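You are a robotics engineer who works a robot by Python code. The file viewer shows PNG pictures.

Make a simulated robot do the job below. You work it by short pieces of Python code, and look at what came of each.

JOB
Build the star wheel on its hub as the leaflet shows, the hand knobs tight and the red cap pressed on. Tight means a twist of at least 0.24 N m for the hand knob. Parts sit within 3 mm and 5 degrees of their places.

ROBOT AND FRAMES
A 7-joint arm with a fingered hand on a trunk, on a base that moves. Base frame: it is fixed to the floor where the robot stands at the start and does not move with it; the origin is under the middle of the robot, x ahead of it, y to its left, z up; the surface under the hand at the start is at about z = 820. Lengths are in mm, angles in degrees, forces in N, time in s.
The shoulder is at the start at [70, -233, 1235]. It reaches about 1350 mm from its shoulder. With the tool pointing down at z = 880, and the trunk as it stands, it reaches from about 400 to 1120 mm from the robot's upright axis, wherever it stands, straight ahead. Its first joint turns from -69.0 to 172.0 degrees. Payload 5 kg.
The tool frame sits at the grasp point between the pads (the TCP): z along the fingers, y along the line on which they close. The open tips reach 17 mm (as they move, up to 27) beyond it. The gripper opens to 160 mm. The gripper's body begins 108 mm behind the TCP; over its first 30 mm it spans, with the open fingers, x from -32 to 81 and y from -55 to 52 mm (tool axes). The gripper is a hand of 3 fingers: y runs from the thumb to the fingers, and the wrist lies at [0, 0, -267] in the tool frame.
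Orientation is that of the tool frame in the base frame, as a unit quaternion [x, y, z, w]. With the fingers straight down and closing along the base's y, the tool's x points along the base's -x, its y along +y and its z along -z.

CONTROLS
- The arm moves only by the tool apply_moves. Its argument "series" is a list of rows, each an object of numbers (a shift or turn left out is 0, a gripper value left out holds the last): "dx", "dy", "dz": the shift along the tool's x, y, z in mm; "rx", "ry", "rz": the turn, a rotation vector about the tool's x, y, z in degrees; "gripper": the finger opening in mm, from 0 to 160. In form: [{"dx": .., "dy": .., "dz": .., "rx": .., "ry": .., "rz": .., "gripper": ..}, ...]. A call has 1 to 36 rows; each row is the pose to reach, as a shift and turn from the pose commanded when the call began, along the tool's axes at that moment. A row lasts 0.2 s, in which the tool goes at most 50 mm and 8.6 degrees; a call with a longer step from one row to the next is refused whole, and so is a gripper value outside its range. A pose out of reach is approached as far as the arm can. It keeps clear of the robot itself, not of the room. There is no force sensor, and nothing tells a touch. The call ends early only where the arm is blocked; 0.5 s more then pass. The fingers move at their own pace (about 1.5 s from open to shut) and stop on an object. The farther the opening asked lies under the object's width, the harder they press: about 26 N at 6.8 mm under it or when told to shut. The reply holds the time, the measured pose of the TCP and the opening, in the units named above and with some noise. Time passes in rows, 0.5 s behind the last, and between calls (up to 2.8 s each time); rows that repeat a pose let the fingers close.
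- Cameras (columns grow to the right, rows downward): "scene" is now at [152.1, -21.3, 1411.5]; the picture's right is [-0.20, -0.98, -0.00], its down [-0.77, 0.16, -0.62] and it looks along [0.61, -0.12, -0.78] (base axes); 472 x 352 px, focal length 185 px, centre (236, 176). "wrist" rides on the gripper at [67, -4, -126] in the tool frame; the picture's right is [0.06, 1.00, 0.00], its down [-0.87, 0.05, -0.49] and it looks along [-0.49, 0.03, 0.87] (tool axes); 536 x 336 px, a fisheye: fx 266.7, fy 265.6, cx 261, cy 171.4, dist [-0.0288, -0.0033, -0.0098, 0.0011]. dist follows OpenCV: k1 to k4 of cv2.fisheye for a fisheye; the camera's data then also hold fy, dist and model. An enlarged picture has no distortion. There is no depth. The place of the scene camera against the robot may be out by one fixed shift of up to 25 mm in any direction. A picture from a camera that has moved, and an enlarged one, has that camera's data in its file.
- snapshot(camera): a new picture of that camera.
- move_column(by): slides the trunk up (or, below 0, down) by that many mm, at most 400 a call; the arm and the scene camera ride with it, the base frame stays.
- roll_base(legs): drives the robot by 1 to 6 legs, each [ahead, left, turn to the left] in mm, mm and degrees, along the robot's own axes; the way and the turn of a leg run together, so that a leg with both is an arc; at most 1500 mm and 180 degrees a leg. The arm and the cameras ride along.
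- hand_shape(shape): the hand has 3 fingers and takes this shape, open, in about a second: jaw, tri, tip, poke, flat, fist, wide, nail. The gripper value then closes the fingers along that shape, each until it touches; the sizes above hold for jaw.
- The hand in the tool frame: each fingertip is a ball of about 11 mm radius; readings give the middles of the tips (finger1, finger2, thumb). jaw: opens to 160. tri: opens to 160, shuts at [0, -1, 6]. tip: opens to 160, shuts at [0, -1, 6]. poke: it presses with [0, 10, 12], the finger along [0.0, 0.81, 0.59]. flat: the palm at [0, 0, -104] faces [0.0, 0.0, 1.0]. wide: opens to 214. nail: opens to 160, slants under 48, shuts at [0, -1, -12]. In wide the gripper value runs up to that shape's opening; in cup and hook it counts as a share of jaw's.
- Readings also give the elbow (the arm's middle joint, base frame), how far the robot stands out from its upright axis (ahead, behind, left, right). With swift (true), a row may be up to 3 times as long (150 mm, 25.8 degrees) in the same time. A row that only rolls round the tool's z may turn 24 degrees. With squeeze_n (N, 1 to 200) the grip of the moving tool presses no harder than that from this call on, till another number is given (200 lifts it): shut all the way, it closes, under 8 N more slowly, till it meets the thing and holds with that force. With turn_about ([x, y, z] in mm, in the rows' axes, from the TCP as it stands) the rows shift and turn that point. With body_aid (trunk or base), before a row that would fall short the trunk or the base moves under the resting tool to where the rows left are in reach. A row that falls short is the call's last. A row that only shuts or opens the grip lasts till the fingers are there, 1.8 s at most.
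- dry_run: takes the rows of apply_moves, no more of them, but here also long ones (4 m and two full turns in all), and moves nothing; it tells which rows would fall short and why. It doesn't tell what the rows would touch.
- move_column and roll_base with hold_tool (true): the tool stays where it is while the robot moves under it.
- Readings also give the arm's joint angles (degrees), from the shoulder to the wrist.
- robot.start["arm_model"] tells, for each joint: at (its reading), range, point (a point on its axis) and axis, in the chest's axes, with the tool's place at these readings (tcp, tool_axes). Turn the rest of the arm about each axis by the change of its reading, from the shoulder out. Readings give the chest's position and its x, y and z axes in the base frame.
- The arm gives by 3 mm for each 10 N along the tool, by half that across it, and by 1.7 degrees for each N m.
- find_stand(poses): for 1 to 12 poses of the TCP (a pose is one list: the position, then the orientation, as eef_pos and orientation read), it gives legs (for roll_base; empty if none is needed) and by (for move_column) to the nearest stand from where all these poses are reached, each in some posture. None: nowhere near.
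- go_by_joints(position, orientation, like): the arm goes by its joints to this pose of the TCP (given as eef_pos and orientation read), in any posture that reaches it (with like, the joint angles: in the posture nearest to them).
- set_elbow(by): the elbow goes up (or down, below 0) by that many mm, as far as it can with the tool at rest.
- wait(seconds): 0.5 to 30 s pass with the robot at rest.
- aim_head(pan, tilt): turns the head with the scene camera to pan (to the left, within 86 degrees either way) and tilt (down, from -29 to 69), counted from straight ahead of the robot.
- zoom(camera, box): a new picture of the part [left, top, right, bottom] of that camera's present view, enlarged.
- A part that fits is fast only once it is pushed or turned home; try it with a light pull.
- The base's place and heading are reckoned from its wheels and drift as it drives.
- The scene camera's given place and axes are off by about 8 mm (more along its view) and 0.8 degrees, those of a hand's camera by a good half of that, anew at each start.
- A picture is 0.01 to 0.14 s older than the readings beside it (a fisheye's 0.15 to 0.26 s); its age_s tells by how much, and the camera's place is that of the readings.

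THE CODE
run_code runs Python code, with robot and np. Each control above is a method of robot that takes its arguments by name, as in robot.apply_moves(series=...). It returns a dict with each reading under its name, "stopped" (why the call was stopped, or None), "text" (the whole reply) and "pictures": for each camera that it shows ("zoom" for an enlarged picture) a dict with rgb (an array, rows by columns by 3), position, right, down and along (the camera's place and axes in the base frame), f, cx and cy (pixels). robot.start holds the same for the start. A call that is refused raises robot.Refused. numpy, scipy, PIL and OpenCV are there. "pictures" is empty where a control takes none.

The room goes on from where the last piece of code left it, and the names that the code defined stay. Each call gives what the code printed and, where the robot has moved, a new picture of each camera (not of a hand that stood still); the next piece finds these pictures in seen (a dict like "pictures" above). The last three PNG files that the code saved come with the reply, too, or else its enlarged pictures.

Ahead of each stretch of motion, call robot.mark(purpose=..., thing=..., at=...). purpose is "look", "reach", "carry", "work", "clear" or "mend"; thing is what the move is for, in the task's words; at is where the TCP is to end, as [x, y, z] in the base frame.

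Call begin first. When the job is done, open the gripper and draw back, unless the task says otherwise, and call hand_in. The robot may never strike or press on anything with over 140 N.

Request:
begin()

```text
The code runs in /workdir/runs/start0.
clock: 0.0
eef_pos: [671.7, 180.1, 1253.9]
orientation: [0.0, 1.0, 0.0, 0.001]
gripper_width: 159.9
shape: jaw
fingertips: [[14.8, 91.1, 6.9], [-15.1, 90.4, 7.0], [0.6, -92.4, 4.8]]
joint angles: [131.6, 2.9, -100.6, 88.0, -83.7, 41.6, 83.5]
elbow: [494.5, -224.0, 1600.9]
trunk travel left (down, up): [-625.0, 315.0]
robot x, y, heading: [-0.2, 2.1, -0.1]
stands out: [728.0, 280.0, 281.0, 315.0]
chest position: [5.0, -1.8, 1234.9]
chest axes: [[1.0, 0.0, -0.0043], [0.0, 1.0, 0.0012], [0.0043, -0.0012, 1.0]]
head pan, tilt: [-11.6, 51.3]
at 0 s; pictures: scene, wrist
```

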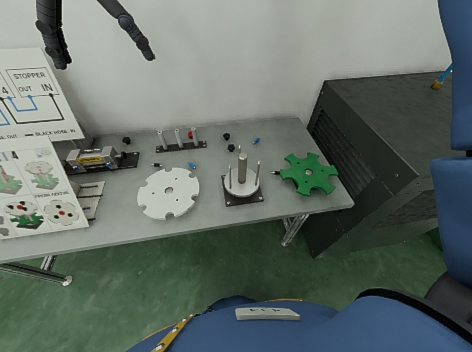

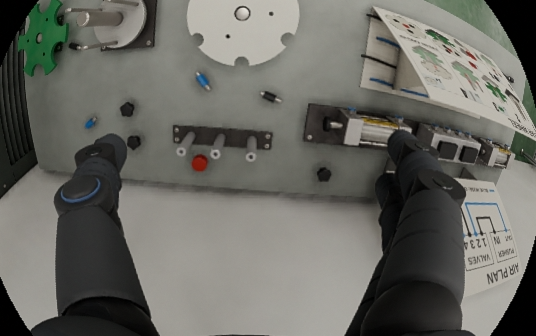

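```python
print({k:(v if k not in('pictures',) else None) for k,v in robot.start.items()})
for k,p in robot.start['pictures'].items():
    print(k,{a:(b if a!='rgb' else b.shape) for a,b in p.items()})
from PIL import Image
def save(p,name,scale=1):
    im=Image.fromarray(p['rgb'])
    if scale!=1: im=im.resize((int(im.width*scale),int(im.height*scale)),Image.LANCZOS)
    im.save(name)
z1=robot.zoom(camera='scene',box=[0,130,118,245])['pictures']['zoom']
print(z1['rgb'].shape, {a:b for a,b in z1.items() if a!='rgb'})
z2=robot.zoom(camera='scene',box=[110,115,230,225])['pictures']['zoom']
z3=robot.zoom(camera='scene',box=[210,115,350,225])['pictures']['zoom']
```

```text
{'stopped': None, 'text': 'clock: 0.0\neef_pos: [671.7, 180.1, 1253.9]\norientation: [0.0, 1.0, 0.0, 0.001]\ngripper_width: 159.9\nshape: jaw\nfingertips: [[14.8, 91.1, 6.9], [-15.1, 90.4, 7.0], [0.6, -92.4, 4.8]]\njoint angles: [131.6, 2.9, -100.6, 88.0, -83.7, 41.6, 83.5]\nelbow: [494.5, -224.0, 1600.9]\ntrunk travel left (down, up): [-625.0, 315.0]\nrobot x, y, heading: [-0.2, 2.1, -0.1]\nstands out: [728.0, 280.0, 281.0, 315.0]\nchest position: [5.0, -1.8, 1234.9]\nchest axes: [[1.0, 0.0, -0.0043], [0.0, 1.0, 0.0012], [0.0043, -0.0012, 1.0]]\nhead pan, tilt: [-11.6, 51.3]', 'clock': 0.0, 'eef_pos': [671.7, 180.1, 1253.9], 'orientation': [0.0, 1.0, 0.0, 0.001], 'gripper_width': 159.9, 'shape': 'jaw', 'fingertips': [[14.8, 91.1, 6.9], [-15.1, 90.4, 7.0], [0.6, -92.4, 4.8]], 'joint angles': [131.6, 2.9, -100.6, 88.0, -83.7, 41.6, 83.5], 'elbow': [494.5, -224.0, 1600.9], 'trunk travel left (down, up)': [-625.0, 315.0], 'robot x, y, heading': [-0.2, 2.1, -0.1], 'stands out': [728.0, 280.0, 281.0, 315.0], 'chest position': [5.0, -1.8, 1234.9], 'chest axes': [[1.0, 0.0, -0.0043], [0.0, 1.0, 0.0012], [0.0043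, -0.0012, 1.0]], 'head pan, tilt': [-11.6, 51.3], 'pictures': None, 'arm_model': {'at': [131.62, 2.94, -100.65, 88.04, -83.67, 41.6, 83.48], 'range': [[-66.0, 170.0], [-23.0, 147.0], [-147.0, 147.0], [2.0, 144.0], [-84.0, 84.0], [-115.0, 115.0], [-172.0, 172.0]], 'point': [[64.7, -143.8, 1.0], [64.7, -231.7, 1.1], [189.9, -240.2, 113.4], [488.4, -223.1, 371.5], [595.2, 189.1, 361.8], [657.9, 181.9, 291.9], [658.3, 181.8, 236.9]], 'axis': [[0.0, -1.0, 0.0012], [0.6674, -0.0009, -0.7447], [0.7437, -0.0504, 0.6666], [-0.6489, 0.1854, 0.7379], [0.7377, -0.084, 0.6698], [0.1135, 0.9935, -0.0005], [0.0078, -0.0014, -1.0]], 'slides': [False, False, False, False, False, False, False], 'tcp': [659.9, 181.5, 25.2], 'tool_axes': [[-1.0, -0.0001, -0.0078], [-0.0001, 1.0, -0.0014], [0.0078, -0.0014, -1.0]]}}
scene {'position': array([ 152.1,  -21.3, 1411.5]), 'right': array([-2.004e-01, -9.797e-01, -3.000e-04]), 'down': array([-0.7674,  0.1571, -0.6217]), 'along': array([ 0.6091, -0.1243, -0.7833]), 'f': 184.7, 'cx': 236.0, 'cy': 176.0, 'age_s': 0.089, 'rgb': (352, 472, 3)}
wrist {'position': array([ 604.5,  174.2, 1380.7]), 'right': array([-0.0621,  0.9981,  0.0014]), 'down': array([0.8697, 0.0534, 0.4907]), 'along': array([ 0.4897,  0.0316, -0.8713]), 'f': 266.7, 'cx': 261.0, 'cy': 171.4, 'fy': 265.6, 'dist': array([-0.0288, -0.0033, -0.0098,  0.0011]), 'model': 'fisheye', 'age_s': 0.187, 'rgb': (336, 536, 3)}
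(352, 472, 3) {'position': array([ 152.1,  -21.3, 1411.5]), 'right': array([-2.004e-01, -9.797e-01, -3.000e-04]), 'down': array([-0.7674,  0.1571, -0.6217]), 'along': array([ 0.6091, -0.1243, -0.7833]), 'f': 565.3, 'cx': 722.4, 'cy': 140.8, 'age_s': 0.089}
at 0 s; pictures: 002_zoom.png, 003_zoom.png, 004_zoom.png
```

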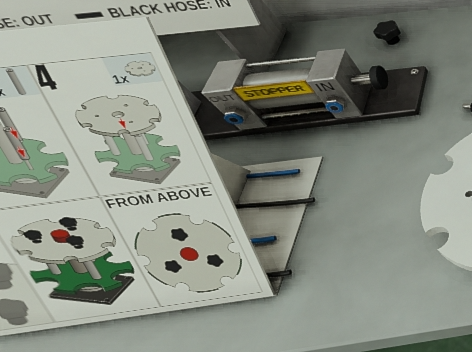

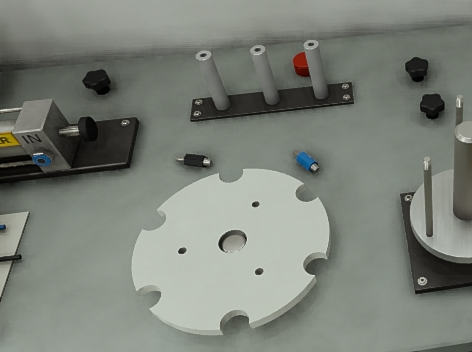

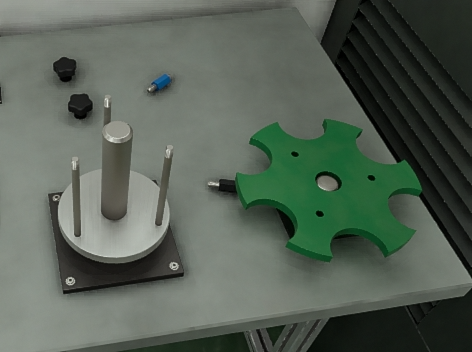

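```python
S0=robot.start['pictures']['scene']; W0=robot.start['pictures']['wrist']
ZA,ZB,ZC=z1,z2,z3
wz=[robot.zoom(camera='wrist',box=b)['pictures']['zoom'] for b in ([10,0,170,110],[165,0,325,110],[150,100,300,200],[60,80,180,180],[280,110,380,210])]
s_hub=robot.zoom(camera='scene',box=[205,135,285,215])['pictures']['zoom']
s_gr=robot.zoom(camera='scene',box=[265,135,345,215])['pictures']['zoom']
s_wh=robot.zoom(camera='scene',box=[128,150,210,230])['pictures']['zoom']
s_sp=robot.zoom(camera='scene',box=[140,110,220,170])['pictures']['zoom']
s_kn=robot.zoom(camera='scene',box=[200,110,280,170])['pictures']['zoom']
s_k1=robot.zoom(camera='scene',box=[90,115,170,175])['pictures']['zoom']
robot.mark(purpose='look',thing='leaflet',at=[672,180,1254])
r=robot.aim_head(pan=35,tilt=45)
print(r['text'])
```

```text
clock: 1.5
eef_pos: [671.8, 180.2, 1254.0]
orientation: [0.0, 1.0, 0.0, 0.0]
gripper_width: 159.9
shape: jaw
fingertips: [[14.8, 91.1, 6.9], [-15.1, 90.4, 7.0], [0.6, -92.4, 4.8]]
joint angles: [131.6, 3.0, -100.6, 88.0, -83.7, 41.6, 83.4]
elbow: [493.5, -223.7, 1601.7]
trunk travel left (down, up): [-625.0, 315.0]
robot x, y, heading: [-0.2, 2.1, -0.1]
stands out: [729.0, 280.0, 281.0, 315.0]
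chest position: [5.1, -1.8, 1234.9]
chest axes: [[1.0, 0.0, -0.0043], [0.0, 1.0, 0.0012], [0.0043, -0.0012, 1.0]]
head pan, tilt: [35.0, 44.9]
at 2 s; pictures: scene, wrist, 013_zoom.png, 014_zoom.png, 015_zoom.png
```

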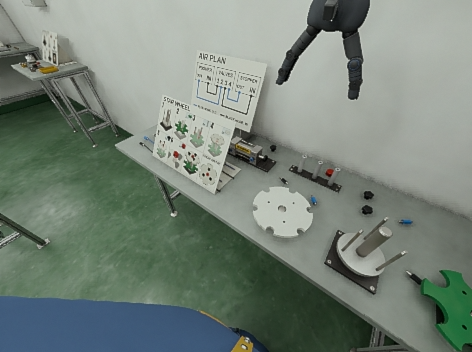

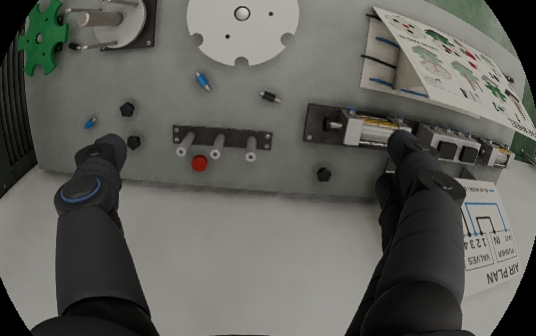

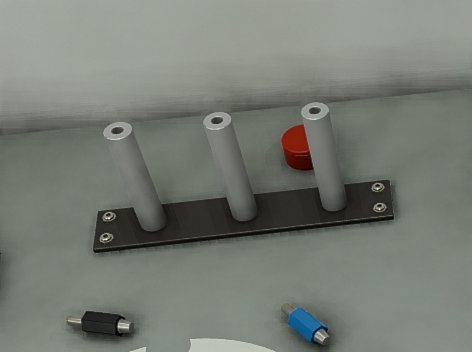

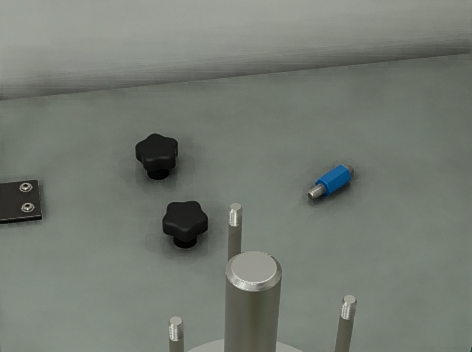

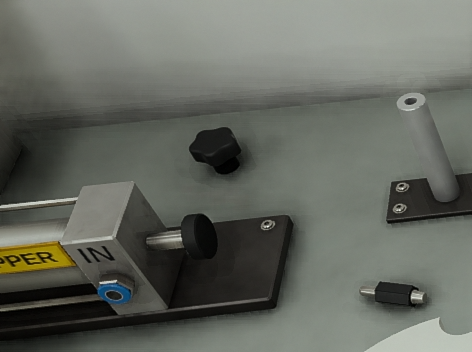

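```python
S1=seen['scene']
l1=robot.zoom(camera='scene',box=[140,90,246,200])['pictures']['zoom']
l2=robot.zoom(camera='scene',box=[150,92,230,152])['pictures']['zoom']
l3=robot.zoom(camera='scene',box=[148,132,228,195])['pictures']['zoom']
save(l1,'l1.png',2);save(l2,'l2.png',2);save(l3,'l3.png',2)
```

```text
at 2 s; pictures: l1.png, l2.png, l3.png
```

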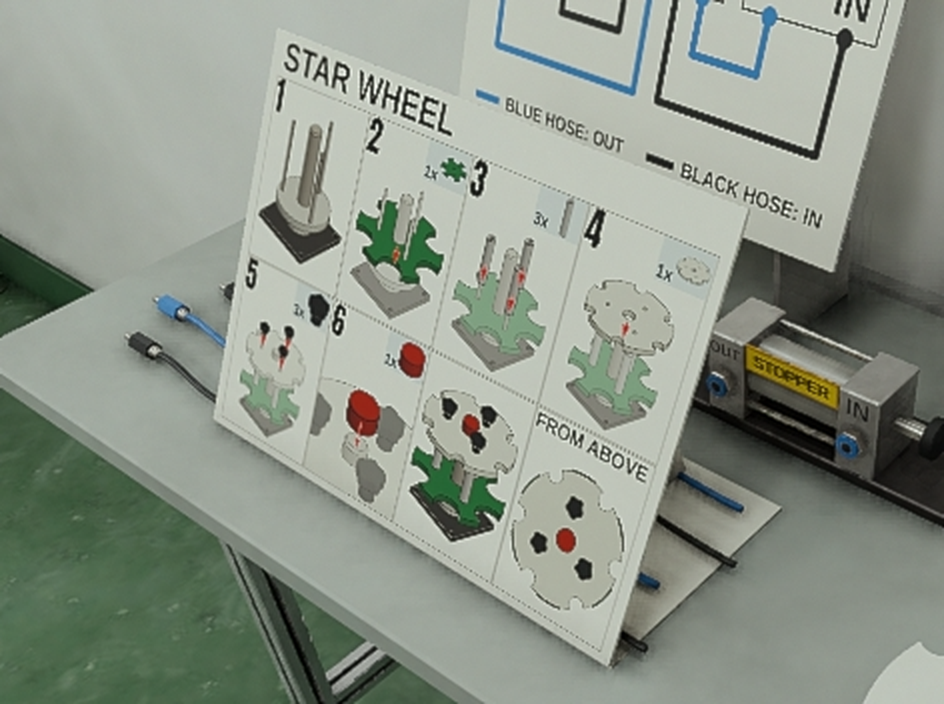

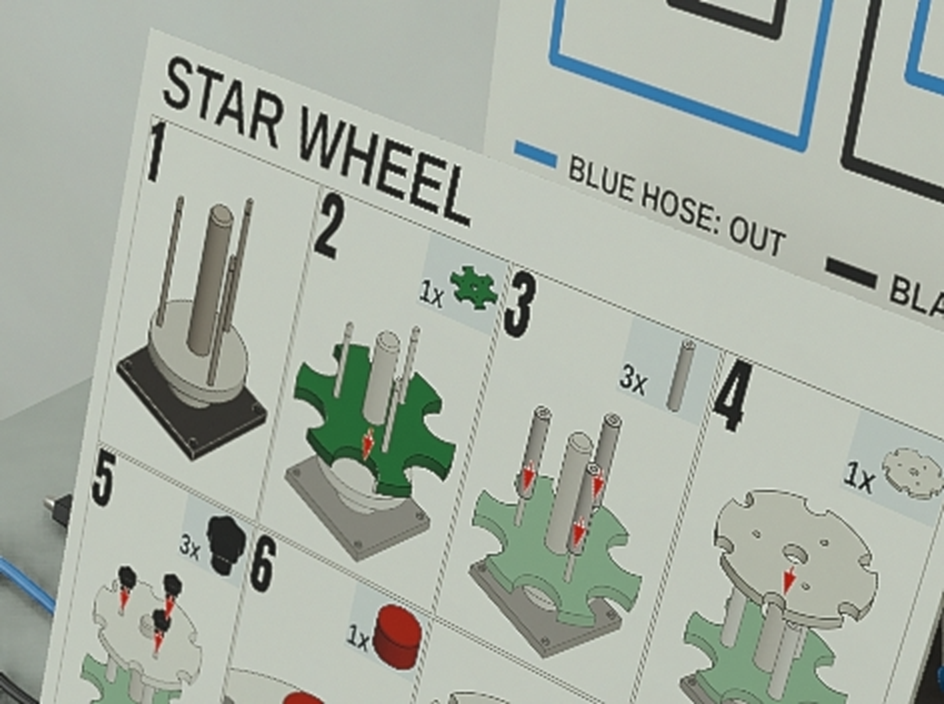

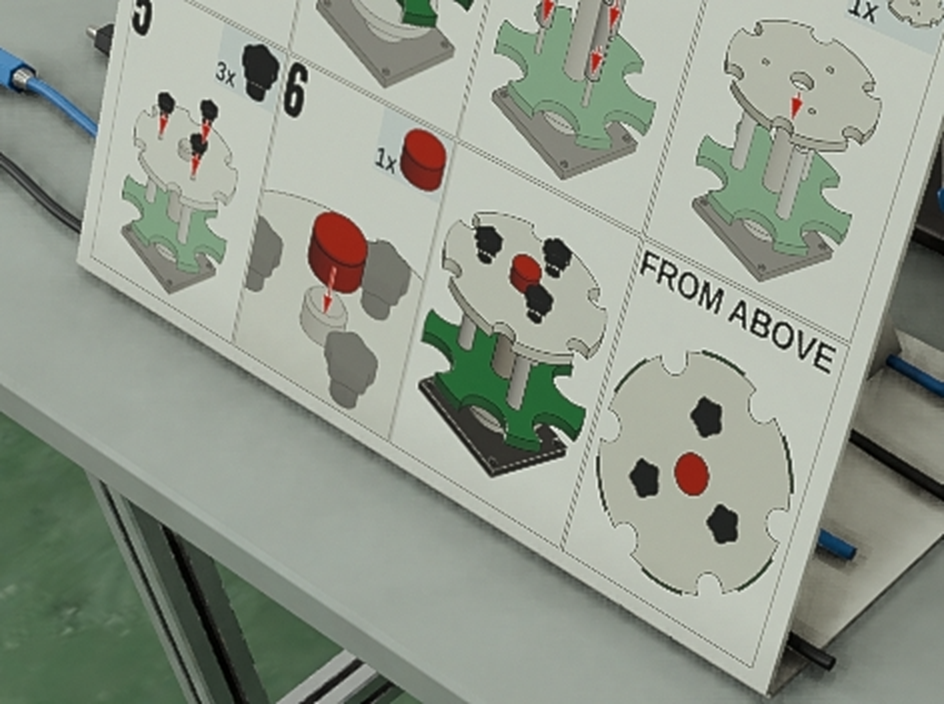

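```python
for i in range(3): save(wz[i],f'w{i}.png',2)
for w in wz: print({a:b for a,b in w.items() if a!='rgb'}, w['rgb'].shape)
```

```text
{'position': array([ 604.5,  174.2, 1380.7]), 'right': array([-0.0621,  0.9981,  0.0014]), 'down': array([0.8697, 0.0534, 0.4907]), 'along': array([ 0.4897,  0.0316, -0.8713]), 'f': 282.4, 'cx': 605.5, 'cy': 605.5, 'age_s': 0.187} (536, 536, 3)
{'position': array([ 604.5,  174.2, 1380.7]), 'right': array([-0.0621,  0.9981,  0.0014]), 'down': array([0.8697, 0.0534, 0.4907]), 'along': array([ 0.4897,  0.0316, -0.8713]), 'f': 715.1, 'cx': 326.3, 'cy': 645.0, 'age_s': 0.187} (536, 536, 3)
{'position': array([ 604.5,  174.2, 1380.7]), 'right': array([-0.0621,  0.9981,  0.0014]), 'down': array([0.8697, 0.0534, 0.4907]), 'along': array([ 0.4897,  0.0316, -0.8713]), 'f': 879.9, 'cx': 402.8, 'cy': 347.1, 'age_s': 0.187} (536, 536, 3)
{'position': array([ 604.5,  174.2, 1380.7]), 'right': array([-0.0621,  0.9981,  0.0014]), 'down': array([0.8697, 0.0534, 0.4907]), 'along': array([ 0.4897,  0.0316, -0.8713]), 'f': 742.4, 'cx': 769.3, 'cy': 428.2, 'age_s': 0.187} (536, 536, 3)
{'position': array([ 604.5,  174.2, 1380.7]), 'right': array([-0.0621,  0.9981,  0.0014]), 'down': array([0.8697, 0.0534, 0.4907]), 'along': array([ 0.4897,  0.0316, -0.8713]), 'f': 1274.0, 'cx': -91.2, 'cy': 329.6, 'age_s': 0.187} (536, 536, 3)
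at 2 s; pictures: w0.png, w1.png, w2.png
```

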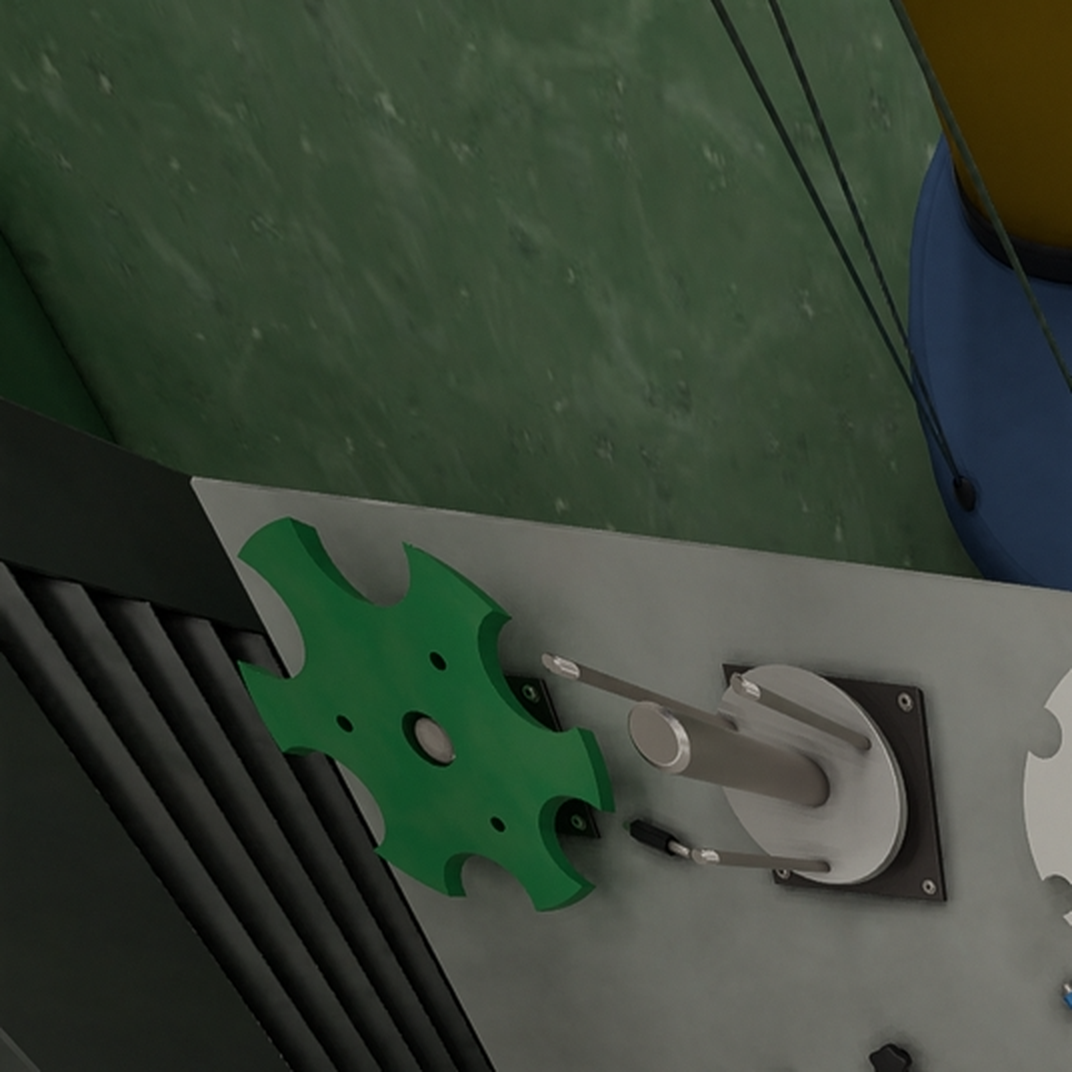

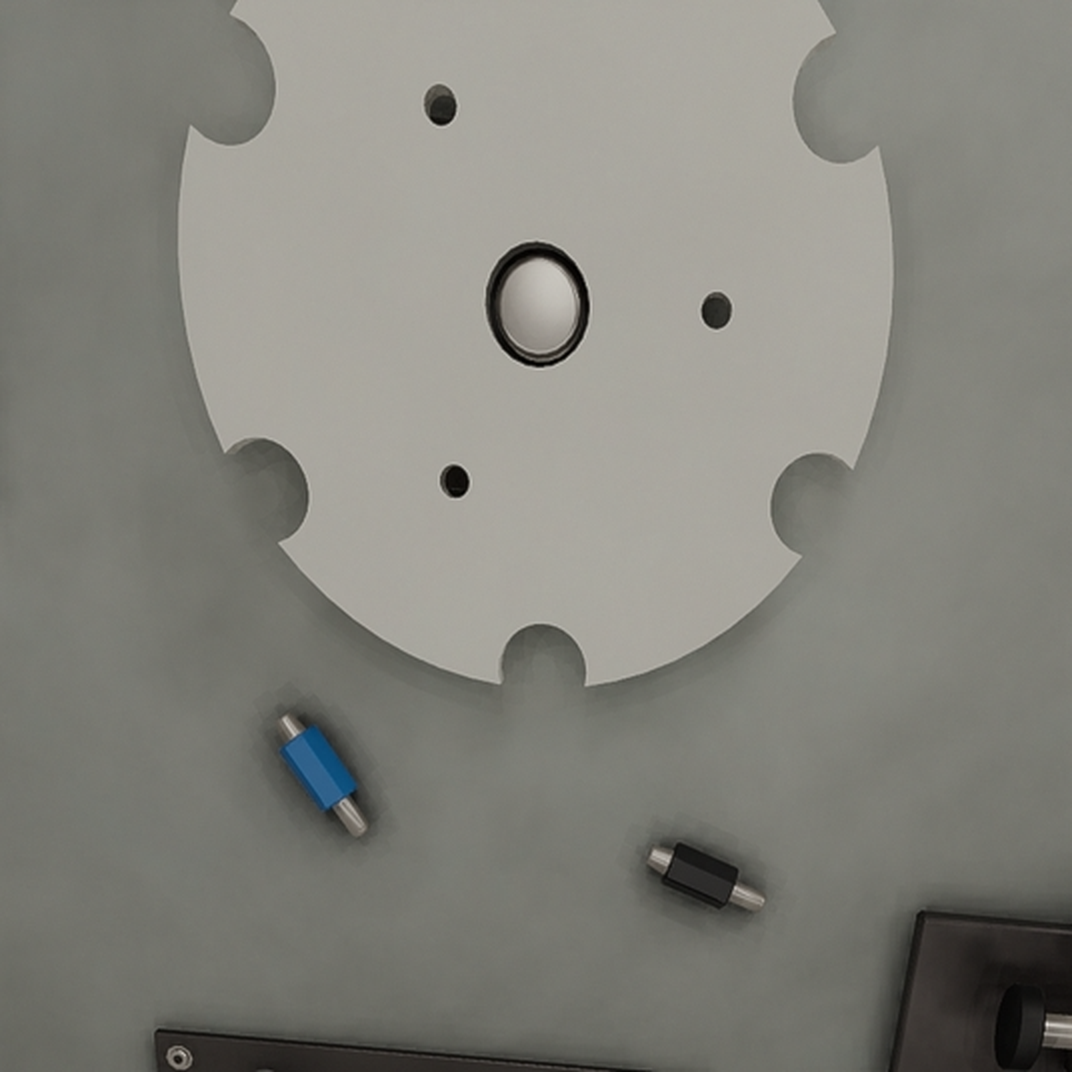

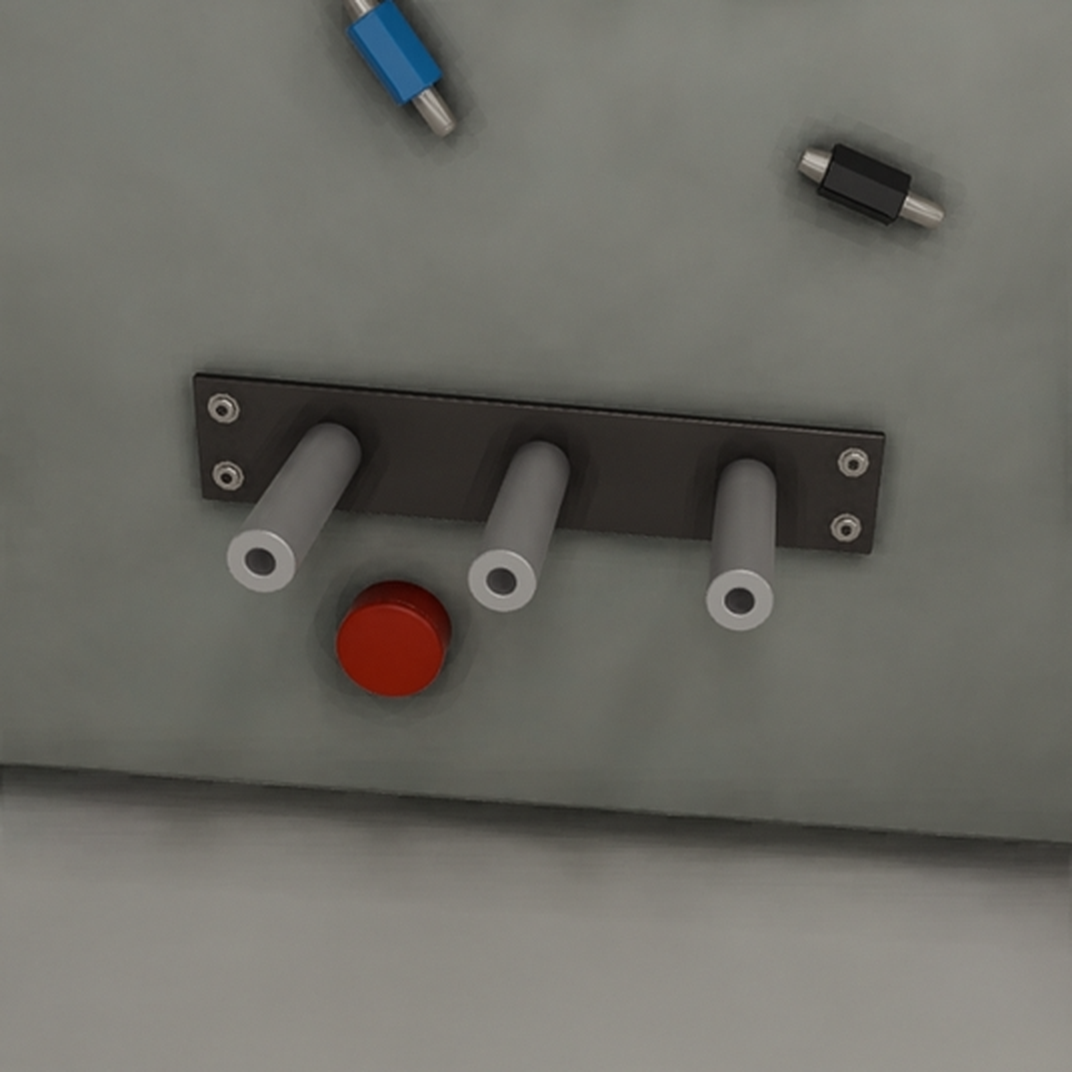

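```python
save(s_hub,'a.png',2);save(s_gr,'b.png',2);save(s_wh,'c.png',2)
```

```text
at 2 s; pictures: a.png, b.png, c.png
```

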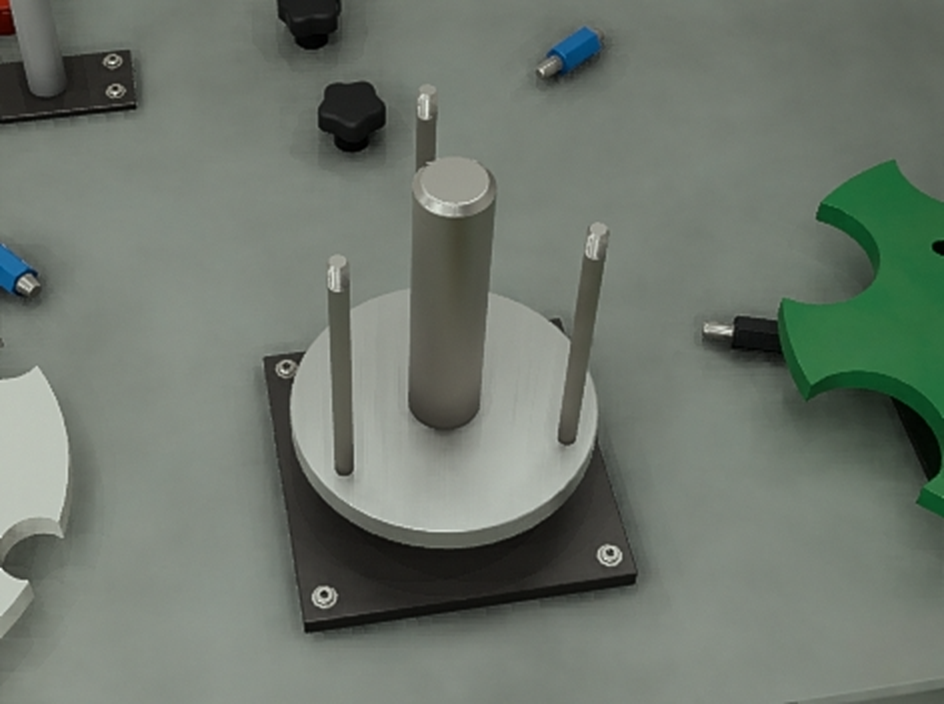

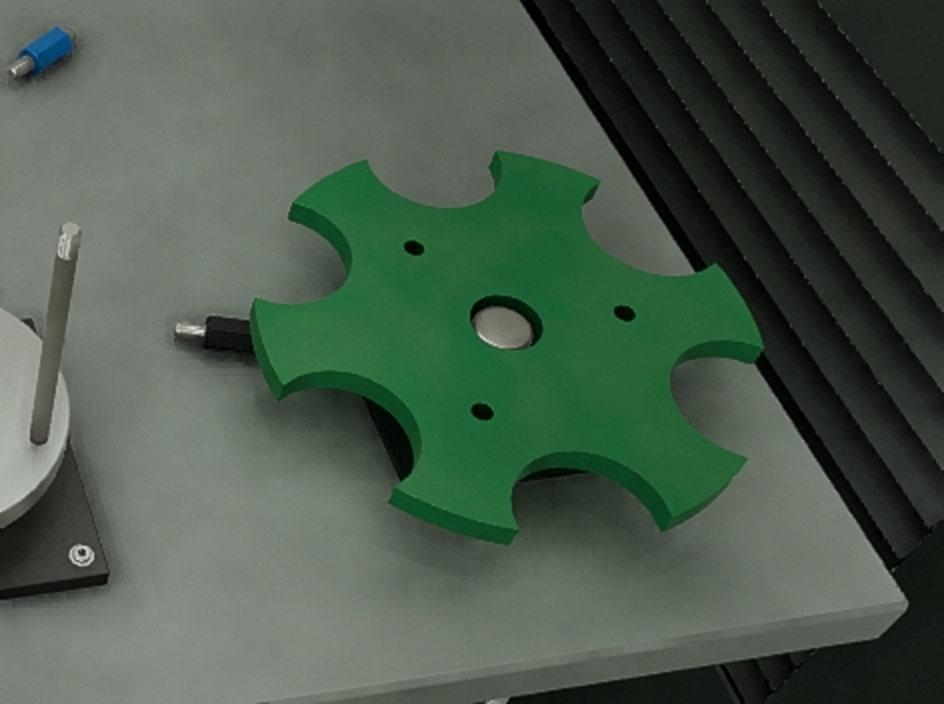

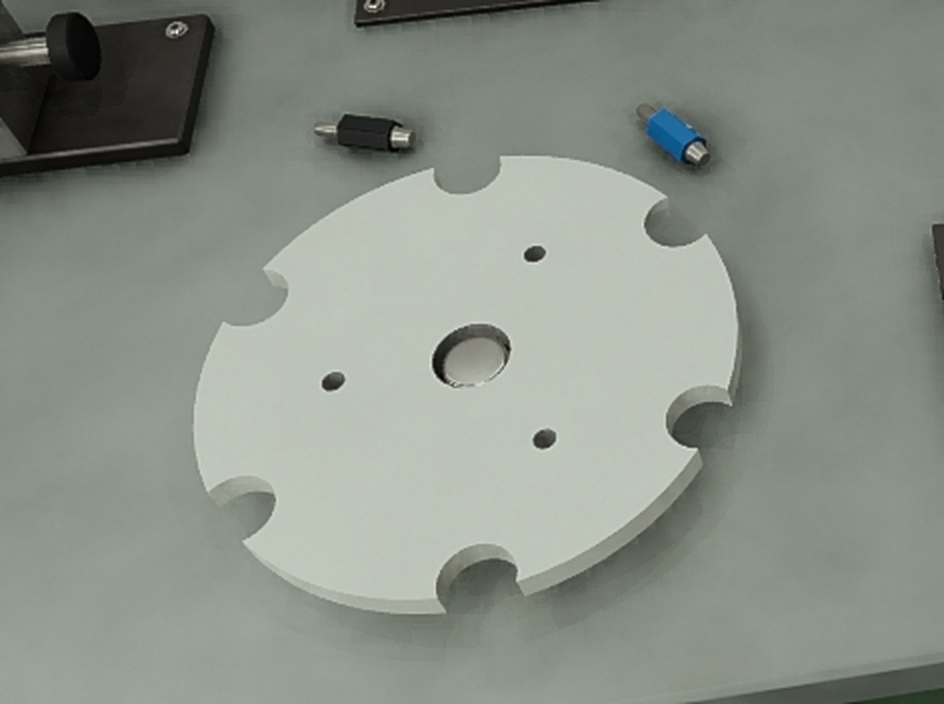

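```python
import cv2, numpy as np
from scipy.spatial.transform import Rotation as Rot
from scipy.optimize import least_squares
np.set_printoptions(precision=2,suppress=True,linewidth=160)
def camR(p):
    M=np.array([p['right'],p['down'],p['along']],float).T
    U,_,Vt=np.linalg.svd(M); return U@Vt
def ray_c(p,u,v):
    if p.get('model')=='fisheye':
        x=(u-p['cx'])/p['f']; y=(v-p['cy'])/p['fy']; td=np.hypot(x,y); k=p['dist']; t=td
        for _ in range(20):
            t=td/(1+k[0]*t**2+k[1]*t**4+k[2]*t**6+k[3]*t**8)
        s=np.sin(t)/max(td,1e-9)
        return np.array([x*s,y*s,np.cos(t)])
    d=np.array([(u-p['cx'])/p['f'],(v-p['cy'])/p['f'],1.]); return d/np.linalg.norm(d)
def ray(p,u,v): return np.array(p['position'],float), camR(p)@ray_c(p,u,v)
def onz(p,u,v,z):
    o,d=ray(p,u,v); return o+d*(z-o[2])/d[2]
def tri(rays):
    A=np.zeros((3,3));b=np.zeros(3)
    for o,d in rays:
        M=np.eye(3)-np.outer(d,d);A+=M;b+=M@o
    X=np.linalg.solve(A,b)
    return X,[np.linalg.norm(np.cross(X-o,d)) for o,d in rays]
C={
'shaft':[(s_hub,455,181),(wz[0],655,736)],
'studL':[(s_hub,337,261),(wz[0],737,682)],
'studR':[(s_hub,599,228),(wz[0],548,661)],
'studB':[(s_hub,427,90),(wz[0],698,856)],
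'studLb':[(s_hub,344,469),(wz[0],864,744)],
'hubscr1':[(s_hub,324,596),(wz[0],906,701)],
'hubscr2':[(s_hub,286,368),(wz[0],930,887)],
'gh1':[(s_gr,414,247),(wz[0],498,824)],
'gh2':[(s_gr,625,313),(wz[0],344,722)],
'gh3':[(s_gr,482,411),(wz[0],437,661)],
'gc':[(s_gr,507,322),(wz[0],428,738)],
'wh1':[(s_wh,535,253),(wz[1],455,481)],
'wh2':[(s_wh,333,381),(wz[1],716,310)],
'wh3':[(s_wh,544,438),(wz[1],440,105)],
'wc':[(s_wh,471,355),(wz[1],538,304)],
'sp1':[(s_sp,315*2,110*2),(wz[2],261,561)],
'sp2':[(s_sp,217*2,121*2),(wz[2],502,580)],
'sp3':[(s_sp,117*2,130*2),(wz[2],740,599)],
'scr1':[(s_sp,108*2,216*2),(wz[2],846,527)],
'scr2':[(s_sp,106*2,238*2),(wz[2],853,462)],
'scr3':[(s_sp,377*2,187*2),(wz[2],227,475)],
'scr4':[(s_sp,380*2,207*2),(wz[2],223,408)],
}
for k,o in C.items():
    X,e=tri([ray(p,u/2,v/2) for p,u,v in o]); print(k,X,np.array(e))
```

```text
shaft [ 550.65 -124.85  995.87] [0.78 0.78]
studL [525.09 -76.98 991.52] [1. 1.]
studR [ 522.61 -170.73  990.87] [0.75 0.75]
studB [ 604.59 -126.46  991.05] [0.79 0.79]
studLb [526.94 -77.99 864.13] [0.72 0.72]
hubscr1 [493.41 -61.63 822.9 ] [0.21 0.21]
hubscr2 [615.05 -65.46 823.33] [0.2 0.2]
gh1 [ 592.6  -366.51  863.82] [0.04 0.04]
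gh2 [ 537.54 -442.06  863.35] [0.06 0.06]
gh3 [ 500.21 -357.33  863.14] [0.18 0.18]
gc [ 543.05 -388.66  863.33] [0.1 0.1]
wh1 [607.37 113.1  866.96] [0.1 0.1]
wh2 [557.94 191.41 867.22] [0.55 0.55]
wh3 [515.08 109.74 866.01] [0.39 0.39]
wc [559.85 138.25 866.87] [0.24 0.24]
sp1 [833.76  28.23 911.32] [0.75 0.75]
sp2 [835.33  99.02 911.47] [0.42 0.42]
sp3 [836.09 169.37 913.85] [0.49 0.49]
scr1 [850.05 204.33 824.86] [0.19 0.19]
scr2 [826.78 205.1  823.01] [0.25 0.25]
scr3 [844.97  -7.16 822.12] [0.17 0.17]
scr4 [821.59  -6.9  820.87] [0.22 0.22]
at 2 s; pictures: none, as the robot has not moved
```

```python
def proj(p,X):
    X=np.atleast_2d(X).astype(float)
    c=(X-np.array(p['position']))@camR(p)
    if p.get('model')=='fisheye':
        r=np.hypot(c[:,0],c[:,1]); t=np.arctan2(r,c[:,2]); k=p['dist']
        td=t*(1+k[0]*t**2+k[1]*t**4+k[2]*t**6+k[3]*t**8); s=td/np.maximum(r,1e-9)
        return np.c_[p['cx']+p['f']*c[:,0]*s,p['cy']+p['fy']*c[:,1]*s]
    return np.c_[p['cx']+p['f']*c[:,0]/c[:,2],p['cy']+p['f']*c[:,1]/c[:,2]]
def ortho(p,cx,cy,z,half,res=0.3,grid=10,name=None,gain=1.0):
    n=int(2*half/res); a=(np.arange(n)+0.5)*res-half
    Y,X=np.meshgrid(cy-a,cx-a)
    uv=proj(p,np.c_[X.ravel(),Y.ravel(),np.full(X.size,z)]).reshape(n,n,2).astype(np.float32)-0.5
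    im=cv2.remap(p['rgb'],uv[...,0],uv[...,1],cv2.INTER_CUBIC)
    im=np.clip(im*float(gain),0,255).astype(np.uint8)
    if grid:
        ov=im.copy()
        for g in np.arange(np.ceil((cx-half)/grid)*grid,cx+half,grid):
            r=int((cx+half-g)/res); cv2.line(ov,(0,r),(n,r),(255,255,0),1); cv2.putText(im,str(int(g)),(0,r),0,0.4,(255,0,0),1)
        for g in np.arange(np.ceil((cy-half)/grid)*grid,cy+half,grid):
            c=int((cy+half-g)/res); cv2.line(ov,(c,0),(c,n),(255,255,0),1); cv2.putText(im,str(int(g)),(c,12),0,0.4,(255,0,0),1)
        im=cv2.addWeighted(im,0.75,ov,0.25,0)
    if name: Image.fromarray(im).save(name)
    return im
ortho(s_gr,543,-388.6,863.3,135,grid=20,name='a.png');
ortho(s_wh,560,138,866.7,135,grid=20,name='b.png');
ortho(s_hub,552,-125,864,100,res=0.22,grid=20,name='c.png');
```

```text
at 2 s; pictures: a.png, b.png, c.png
```

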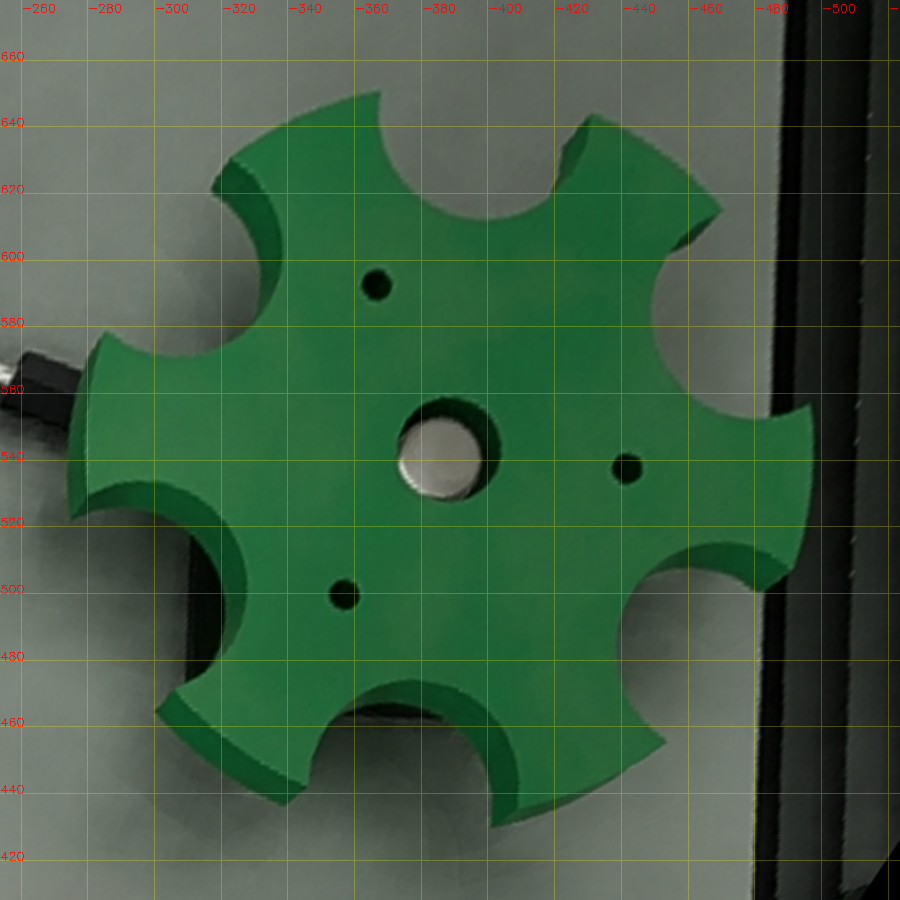

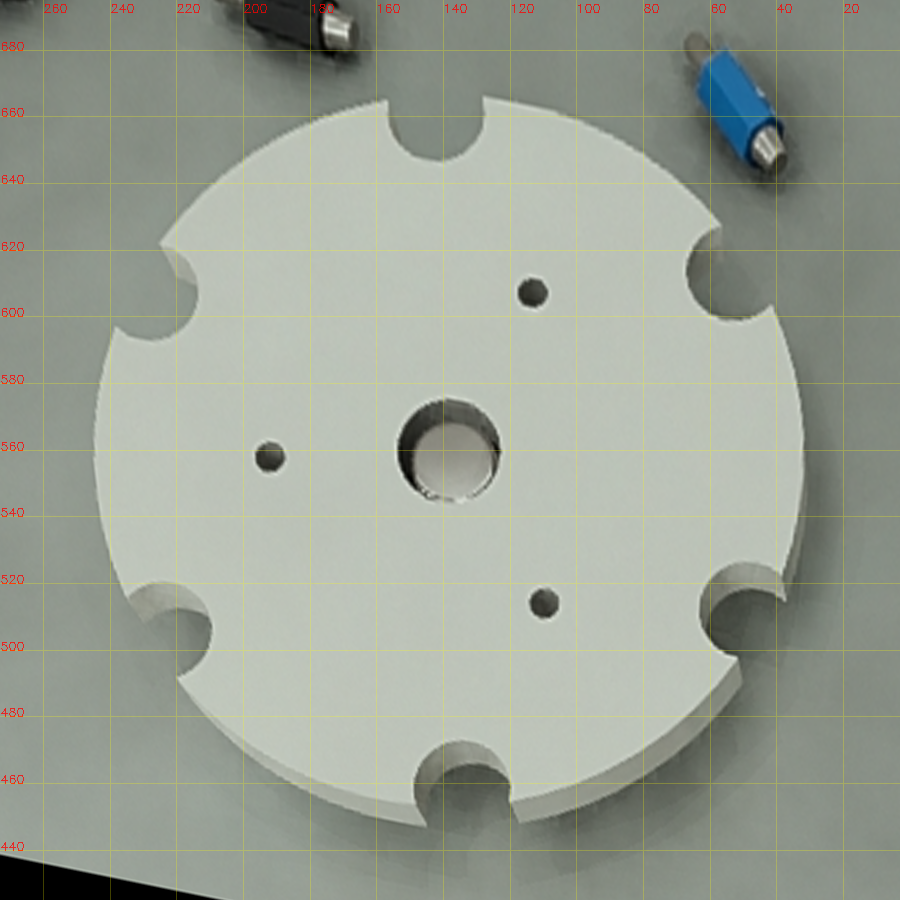

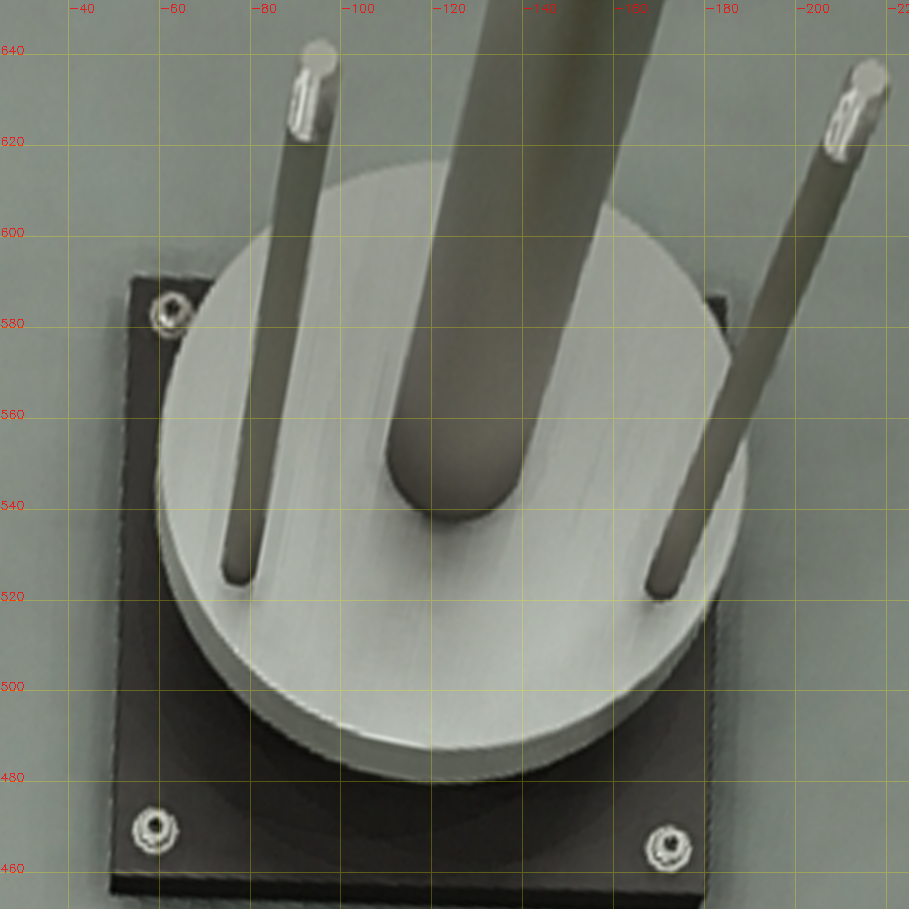

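```python
h1=robot.zoom(camera='scene',box=[255,0,395,105])['pictures']['zoom']
save(h1,'a.png',2)
h2=robot.zoom(camera='wrist',box=[20,110,200,336])['pictures']['zoom']
h3=robot.zoom(camera='wrist',box=[330,110,510,336])['pictures']['zoom']
for h,n in ((h2,'b.png'),(h3,'c.png')):
    Image.fromarray(np.clip(h['rgb']*2.0,0,255).astype(np.uint8)).resize((900,900),Image.LANCZOS).save(n)
```

```text
at 2 s; pictures: a.png, b.png, c.png
```

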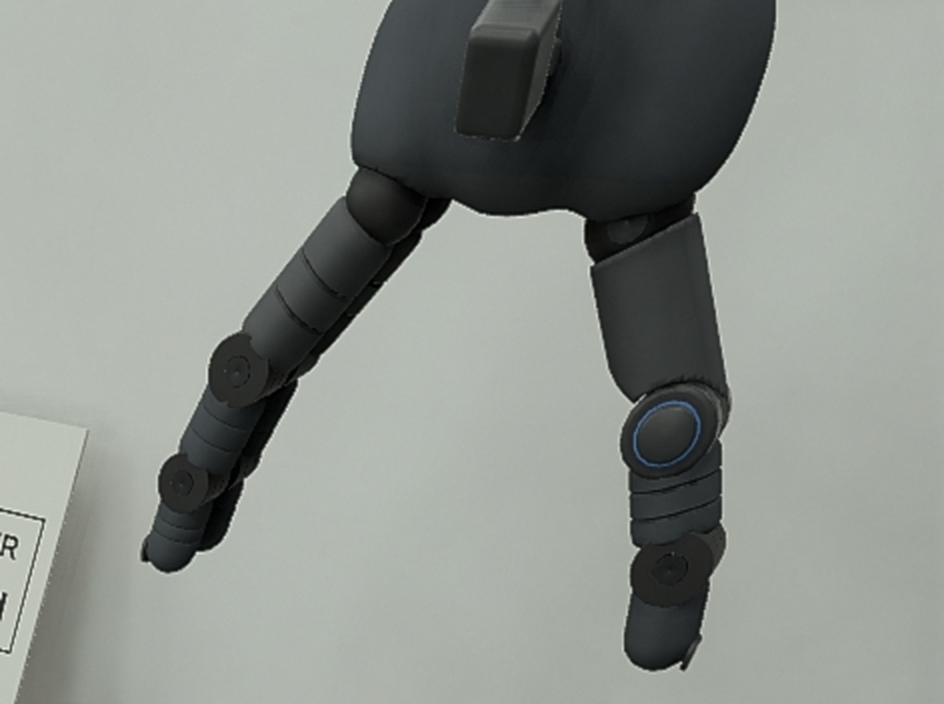

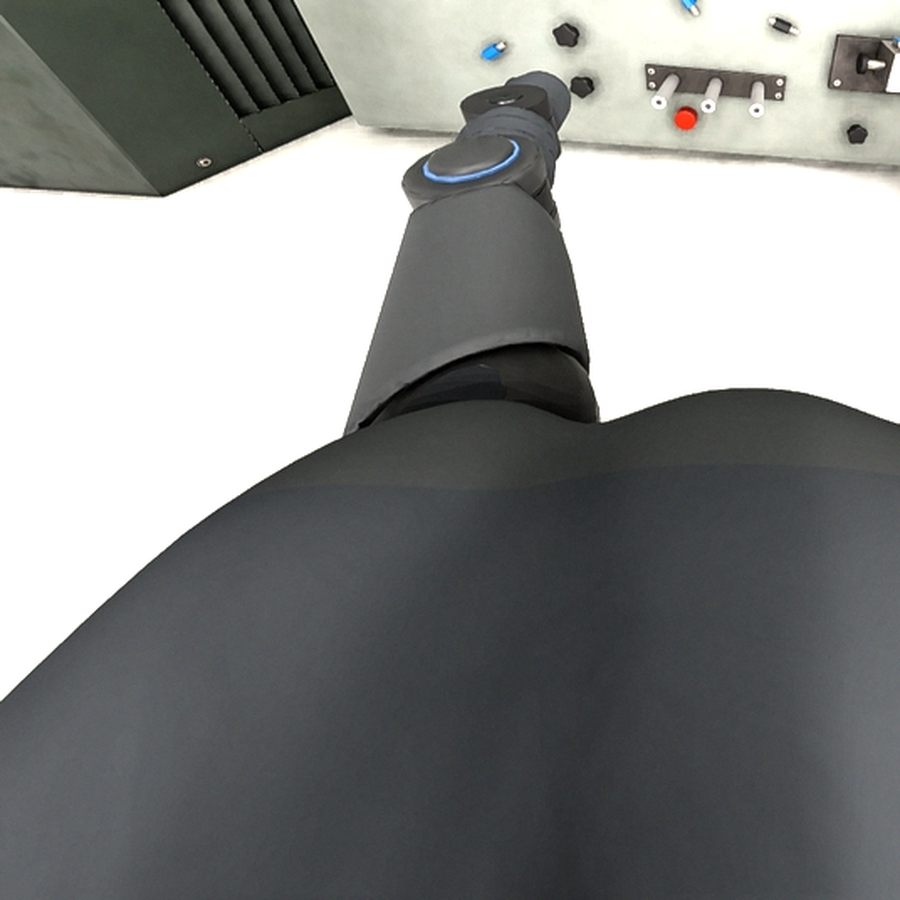

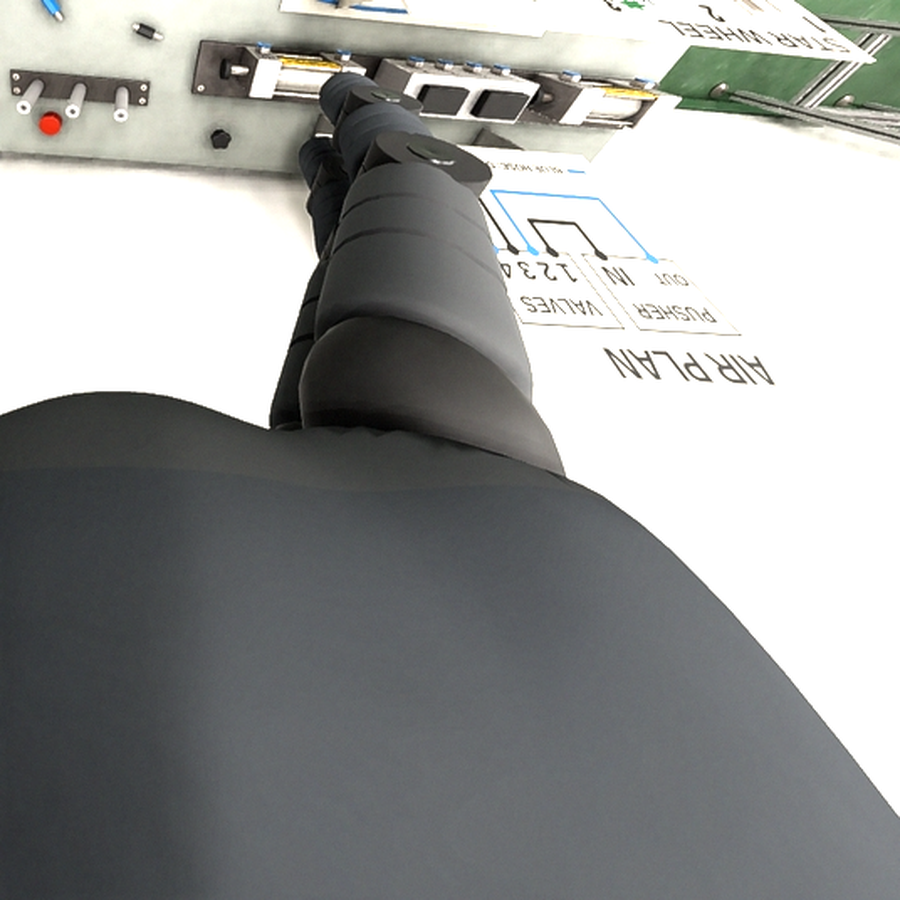

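```python
def toolR(r): return Rot.from_quat(r['orientation']).as_matrix()
R0=toolR(r); P0=np.array(r['eef_pos'])
def ontool(p,u,v,xt):
    o,d=ray(p,u,v); o=R0.T@(o-P0); d=R0.T@d
    return o+d*(xt-o[0])/d[0]
for n,u,v,xt in [('f base',385,205,25),('f j2',236,371,27),('f j3',181,483,26),('f tip',171,548,15),('t base',626,230,14),('t j2',665,434,16),('t j3',670,568,12),('t tip',657,640,0),('palm',510,214,15)]:
    print(n,ontool(h1,u/2,v/2,xt))
print(S1['position'],S1['right'],S1['down'],S1['along'])
```

```text
f base [  25.     33.03 -107.9 ]
f j2 [ 27.    72.24 -58.16]
f j3 [ 26.    86.97 -19.05]
f tip [15.   91.48  8.37]
t base [  14.    -37.95 -105.52]
t j2 [ 16.   -69.93 -55.84]
t j3 [ 12.   -86.74 -17.34]
t tip [  0.   -91.4    9.53]
palm [  15.     -3.46 -107.09]
[ 143.4   59.4 1423. ] [ 0.57 -0.82 -0.  ] [-0.58 -0.4  -0.71] [ 0.58  0.41 -0.71]
at 2 s; pictures: none, as the robot has not moved
```

```python
from scipy.spatial.transform import Slerp
from scipy.interpolate import PchipInterpolator
RD=np.diag([-1.,1,-1])
def Rz(a): return Rot.from_euler('z',a,degrees=True).as_matrix()
def Rdown(yaw): return Rz(yaw)@RD     # yaw 0: tool y along base y
M_nom=R0.T@camR(seen['wrist']); 
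M_nom=RD.T@Rz(0.0)@camR(W0)
print(M_nom.T, R0.T@(np.array(seen['wrist']['position'])-P0))
cur=r
LOG=[]
def pose(r=None):
    r=r or cur
    return np.array(r['eef_pos'],float),toolR(r)
def yawof(R): return np.degrees(np.arctan2(R[1,1],R[0,1]))-90
def rows_from(poses,P=None,R=None):
    if P is None: P,R=pose()
    rows=[]
    for p,Rm,g in poses:
        d=R.T@(np.array(p)-P); rv=Rot.from_matrix(R.T@Rm).as_rotvec(degrees=True)
        row=dict(dx=d[0],dy=d[1],dz=d[2],rx=rv[0],ry=rv[1],rz=rv[2]); row={k:round(float(v),3) for k,v in row.items()}
        if g is not None: row['gripper']=float(g)
        rows.append(row)
    return rows
for name,p,y in [('hubhi',(560,-140,1130),10),('gr hi',(543,-388,1030),24),('gr',(543,-388,868),24),('hub hi',(551,-125,1030),-1.7),('hub lo',(551,-125,890),-1.7),('white',(560,138,850),-28),('sp1',(834,28,905),0),('sp3',(836,169,905),0),('sp3 90',(836,169,905),90),('sp3 -90',(836,169,905),-90),('k',(880,330,845),0)]:
    d=robot.dry_run(series=rows_from([(p,Rdown(y),None)]))
    print(name,d['text'][:400])
```

```text
[[ 0.06  1.   -0.  ]
 [-0.87  0.05 -0.49]
 [-0.49  0.03  0.87]] [  67.1   -6.1 -126.9]
hubhi every row is in reach
fingertips at the last pose, as now bent (base frame): [[527.0, -54.0, 1124.0], [557.0, -49.0, 1124.0], [574.0, -231.0, 1126.0]]
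gr hi every row is in reach
fingertips at the last pose, as now bent (base frame): [[490.0, -312.0, 1024.0], [518.0, -300.0, 1024.0], [578.0, -473.0, 1026.0]]
gr every row is in reach
fingertips at the last pose, as now bent (base frame): [[490.0, -312.0, 862.0], [518.0, -300.0, 862.0], [578.0, -473.0, 864.0]]
hub hi every row is in reach
fingertips at the last pose, as now bent (base frame): [[536.0, -35.0, 1024.0], [566.0, -36.0, 1024.0], [546.0, -217.0, 1026.0]]
hub lo every row is in reach
fingertips at the last pose, as now bent (base frame): [[536.0, -35.0, 884.0], [566.0, -36.0, 884.0], [546.0, -217.0, 886.0]]
white every row is in reach
fingertips at the last pose, as now bent (base frame): [[587.0, 224.0, 844.0], [613.0, 210.0, 844.0], [515.0, 56.0, 846.0]]
sp1 every row is in reach
fingertips at the last pose, as now bent (base frame): [[817.0, 118.0, 899.0], [847.0, 118.0, 899.0], [832.0, -64.0, 901.0]]
sp3 every row is in reach
fingertips at the last pose, as now bent (base frame): [[819.0, 259.0, 899.0], [849.0, 259.0, 899.0], [834.0, 77.0, 901.0]]
sp3 90 every row is in reach
fingertips at the last pose, as now bent (base frame): [[744.0, 154.0, 899.0], [744.0, 184.0, 899.0], [926.0, 169.0, 901.0]]
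sp3 -90 every row is in reach
fingertips at the last pose, as now bent (base frame): [[924.0, 184.0, 899.0], [924.0, 154.0, 899.0], [742.0, 169.0, 901.0]]
k would fall short: row 1 (row 1: joint 2 at its end (1 is at the shoulder); short by 5.0 mm and 0.0 degrees; no clear posture reaches the last pose from here; it does with the base 100.0 mm ahead and 0.0 to the left; it does with the tool turned by [15.0, 0.0, 0.0] degrees about the base axes; with body_aid the robot looks for a place from which the rows are in reach)
fingertips at the last pose, a
at 2 s; pictures: scene, wrist
```

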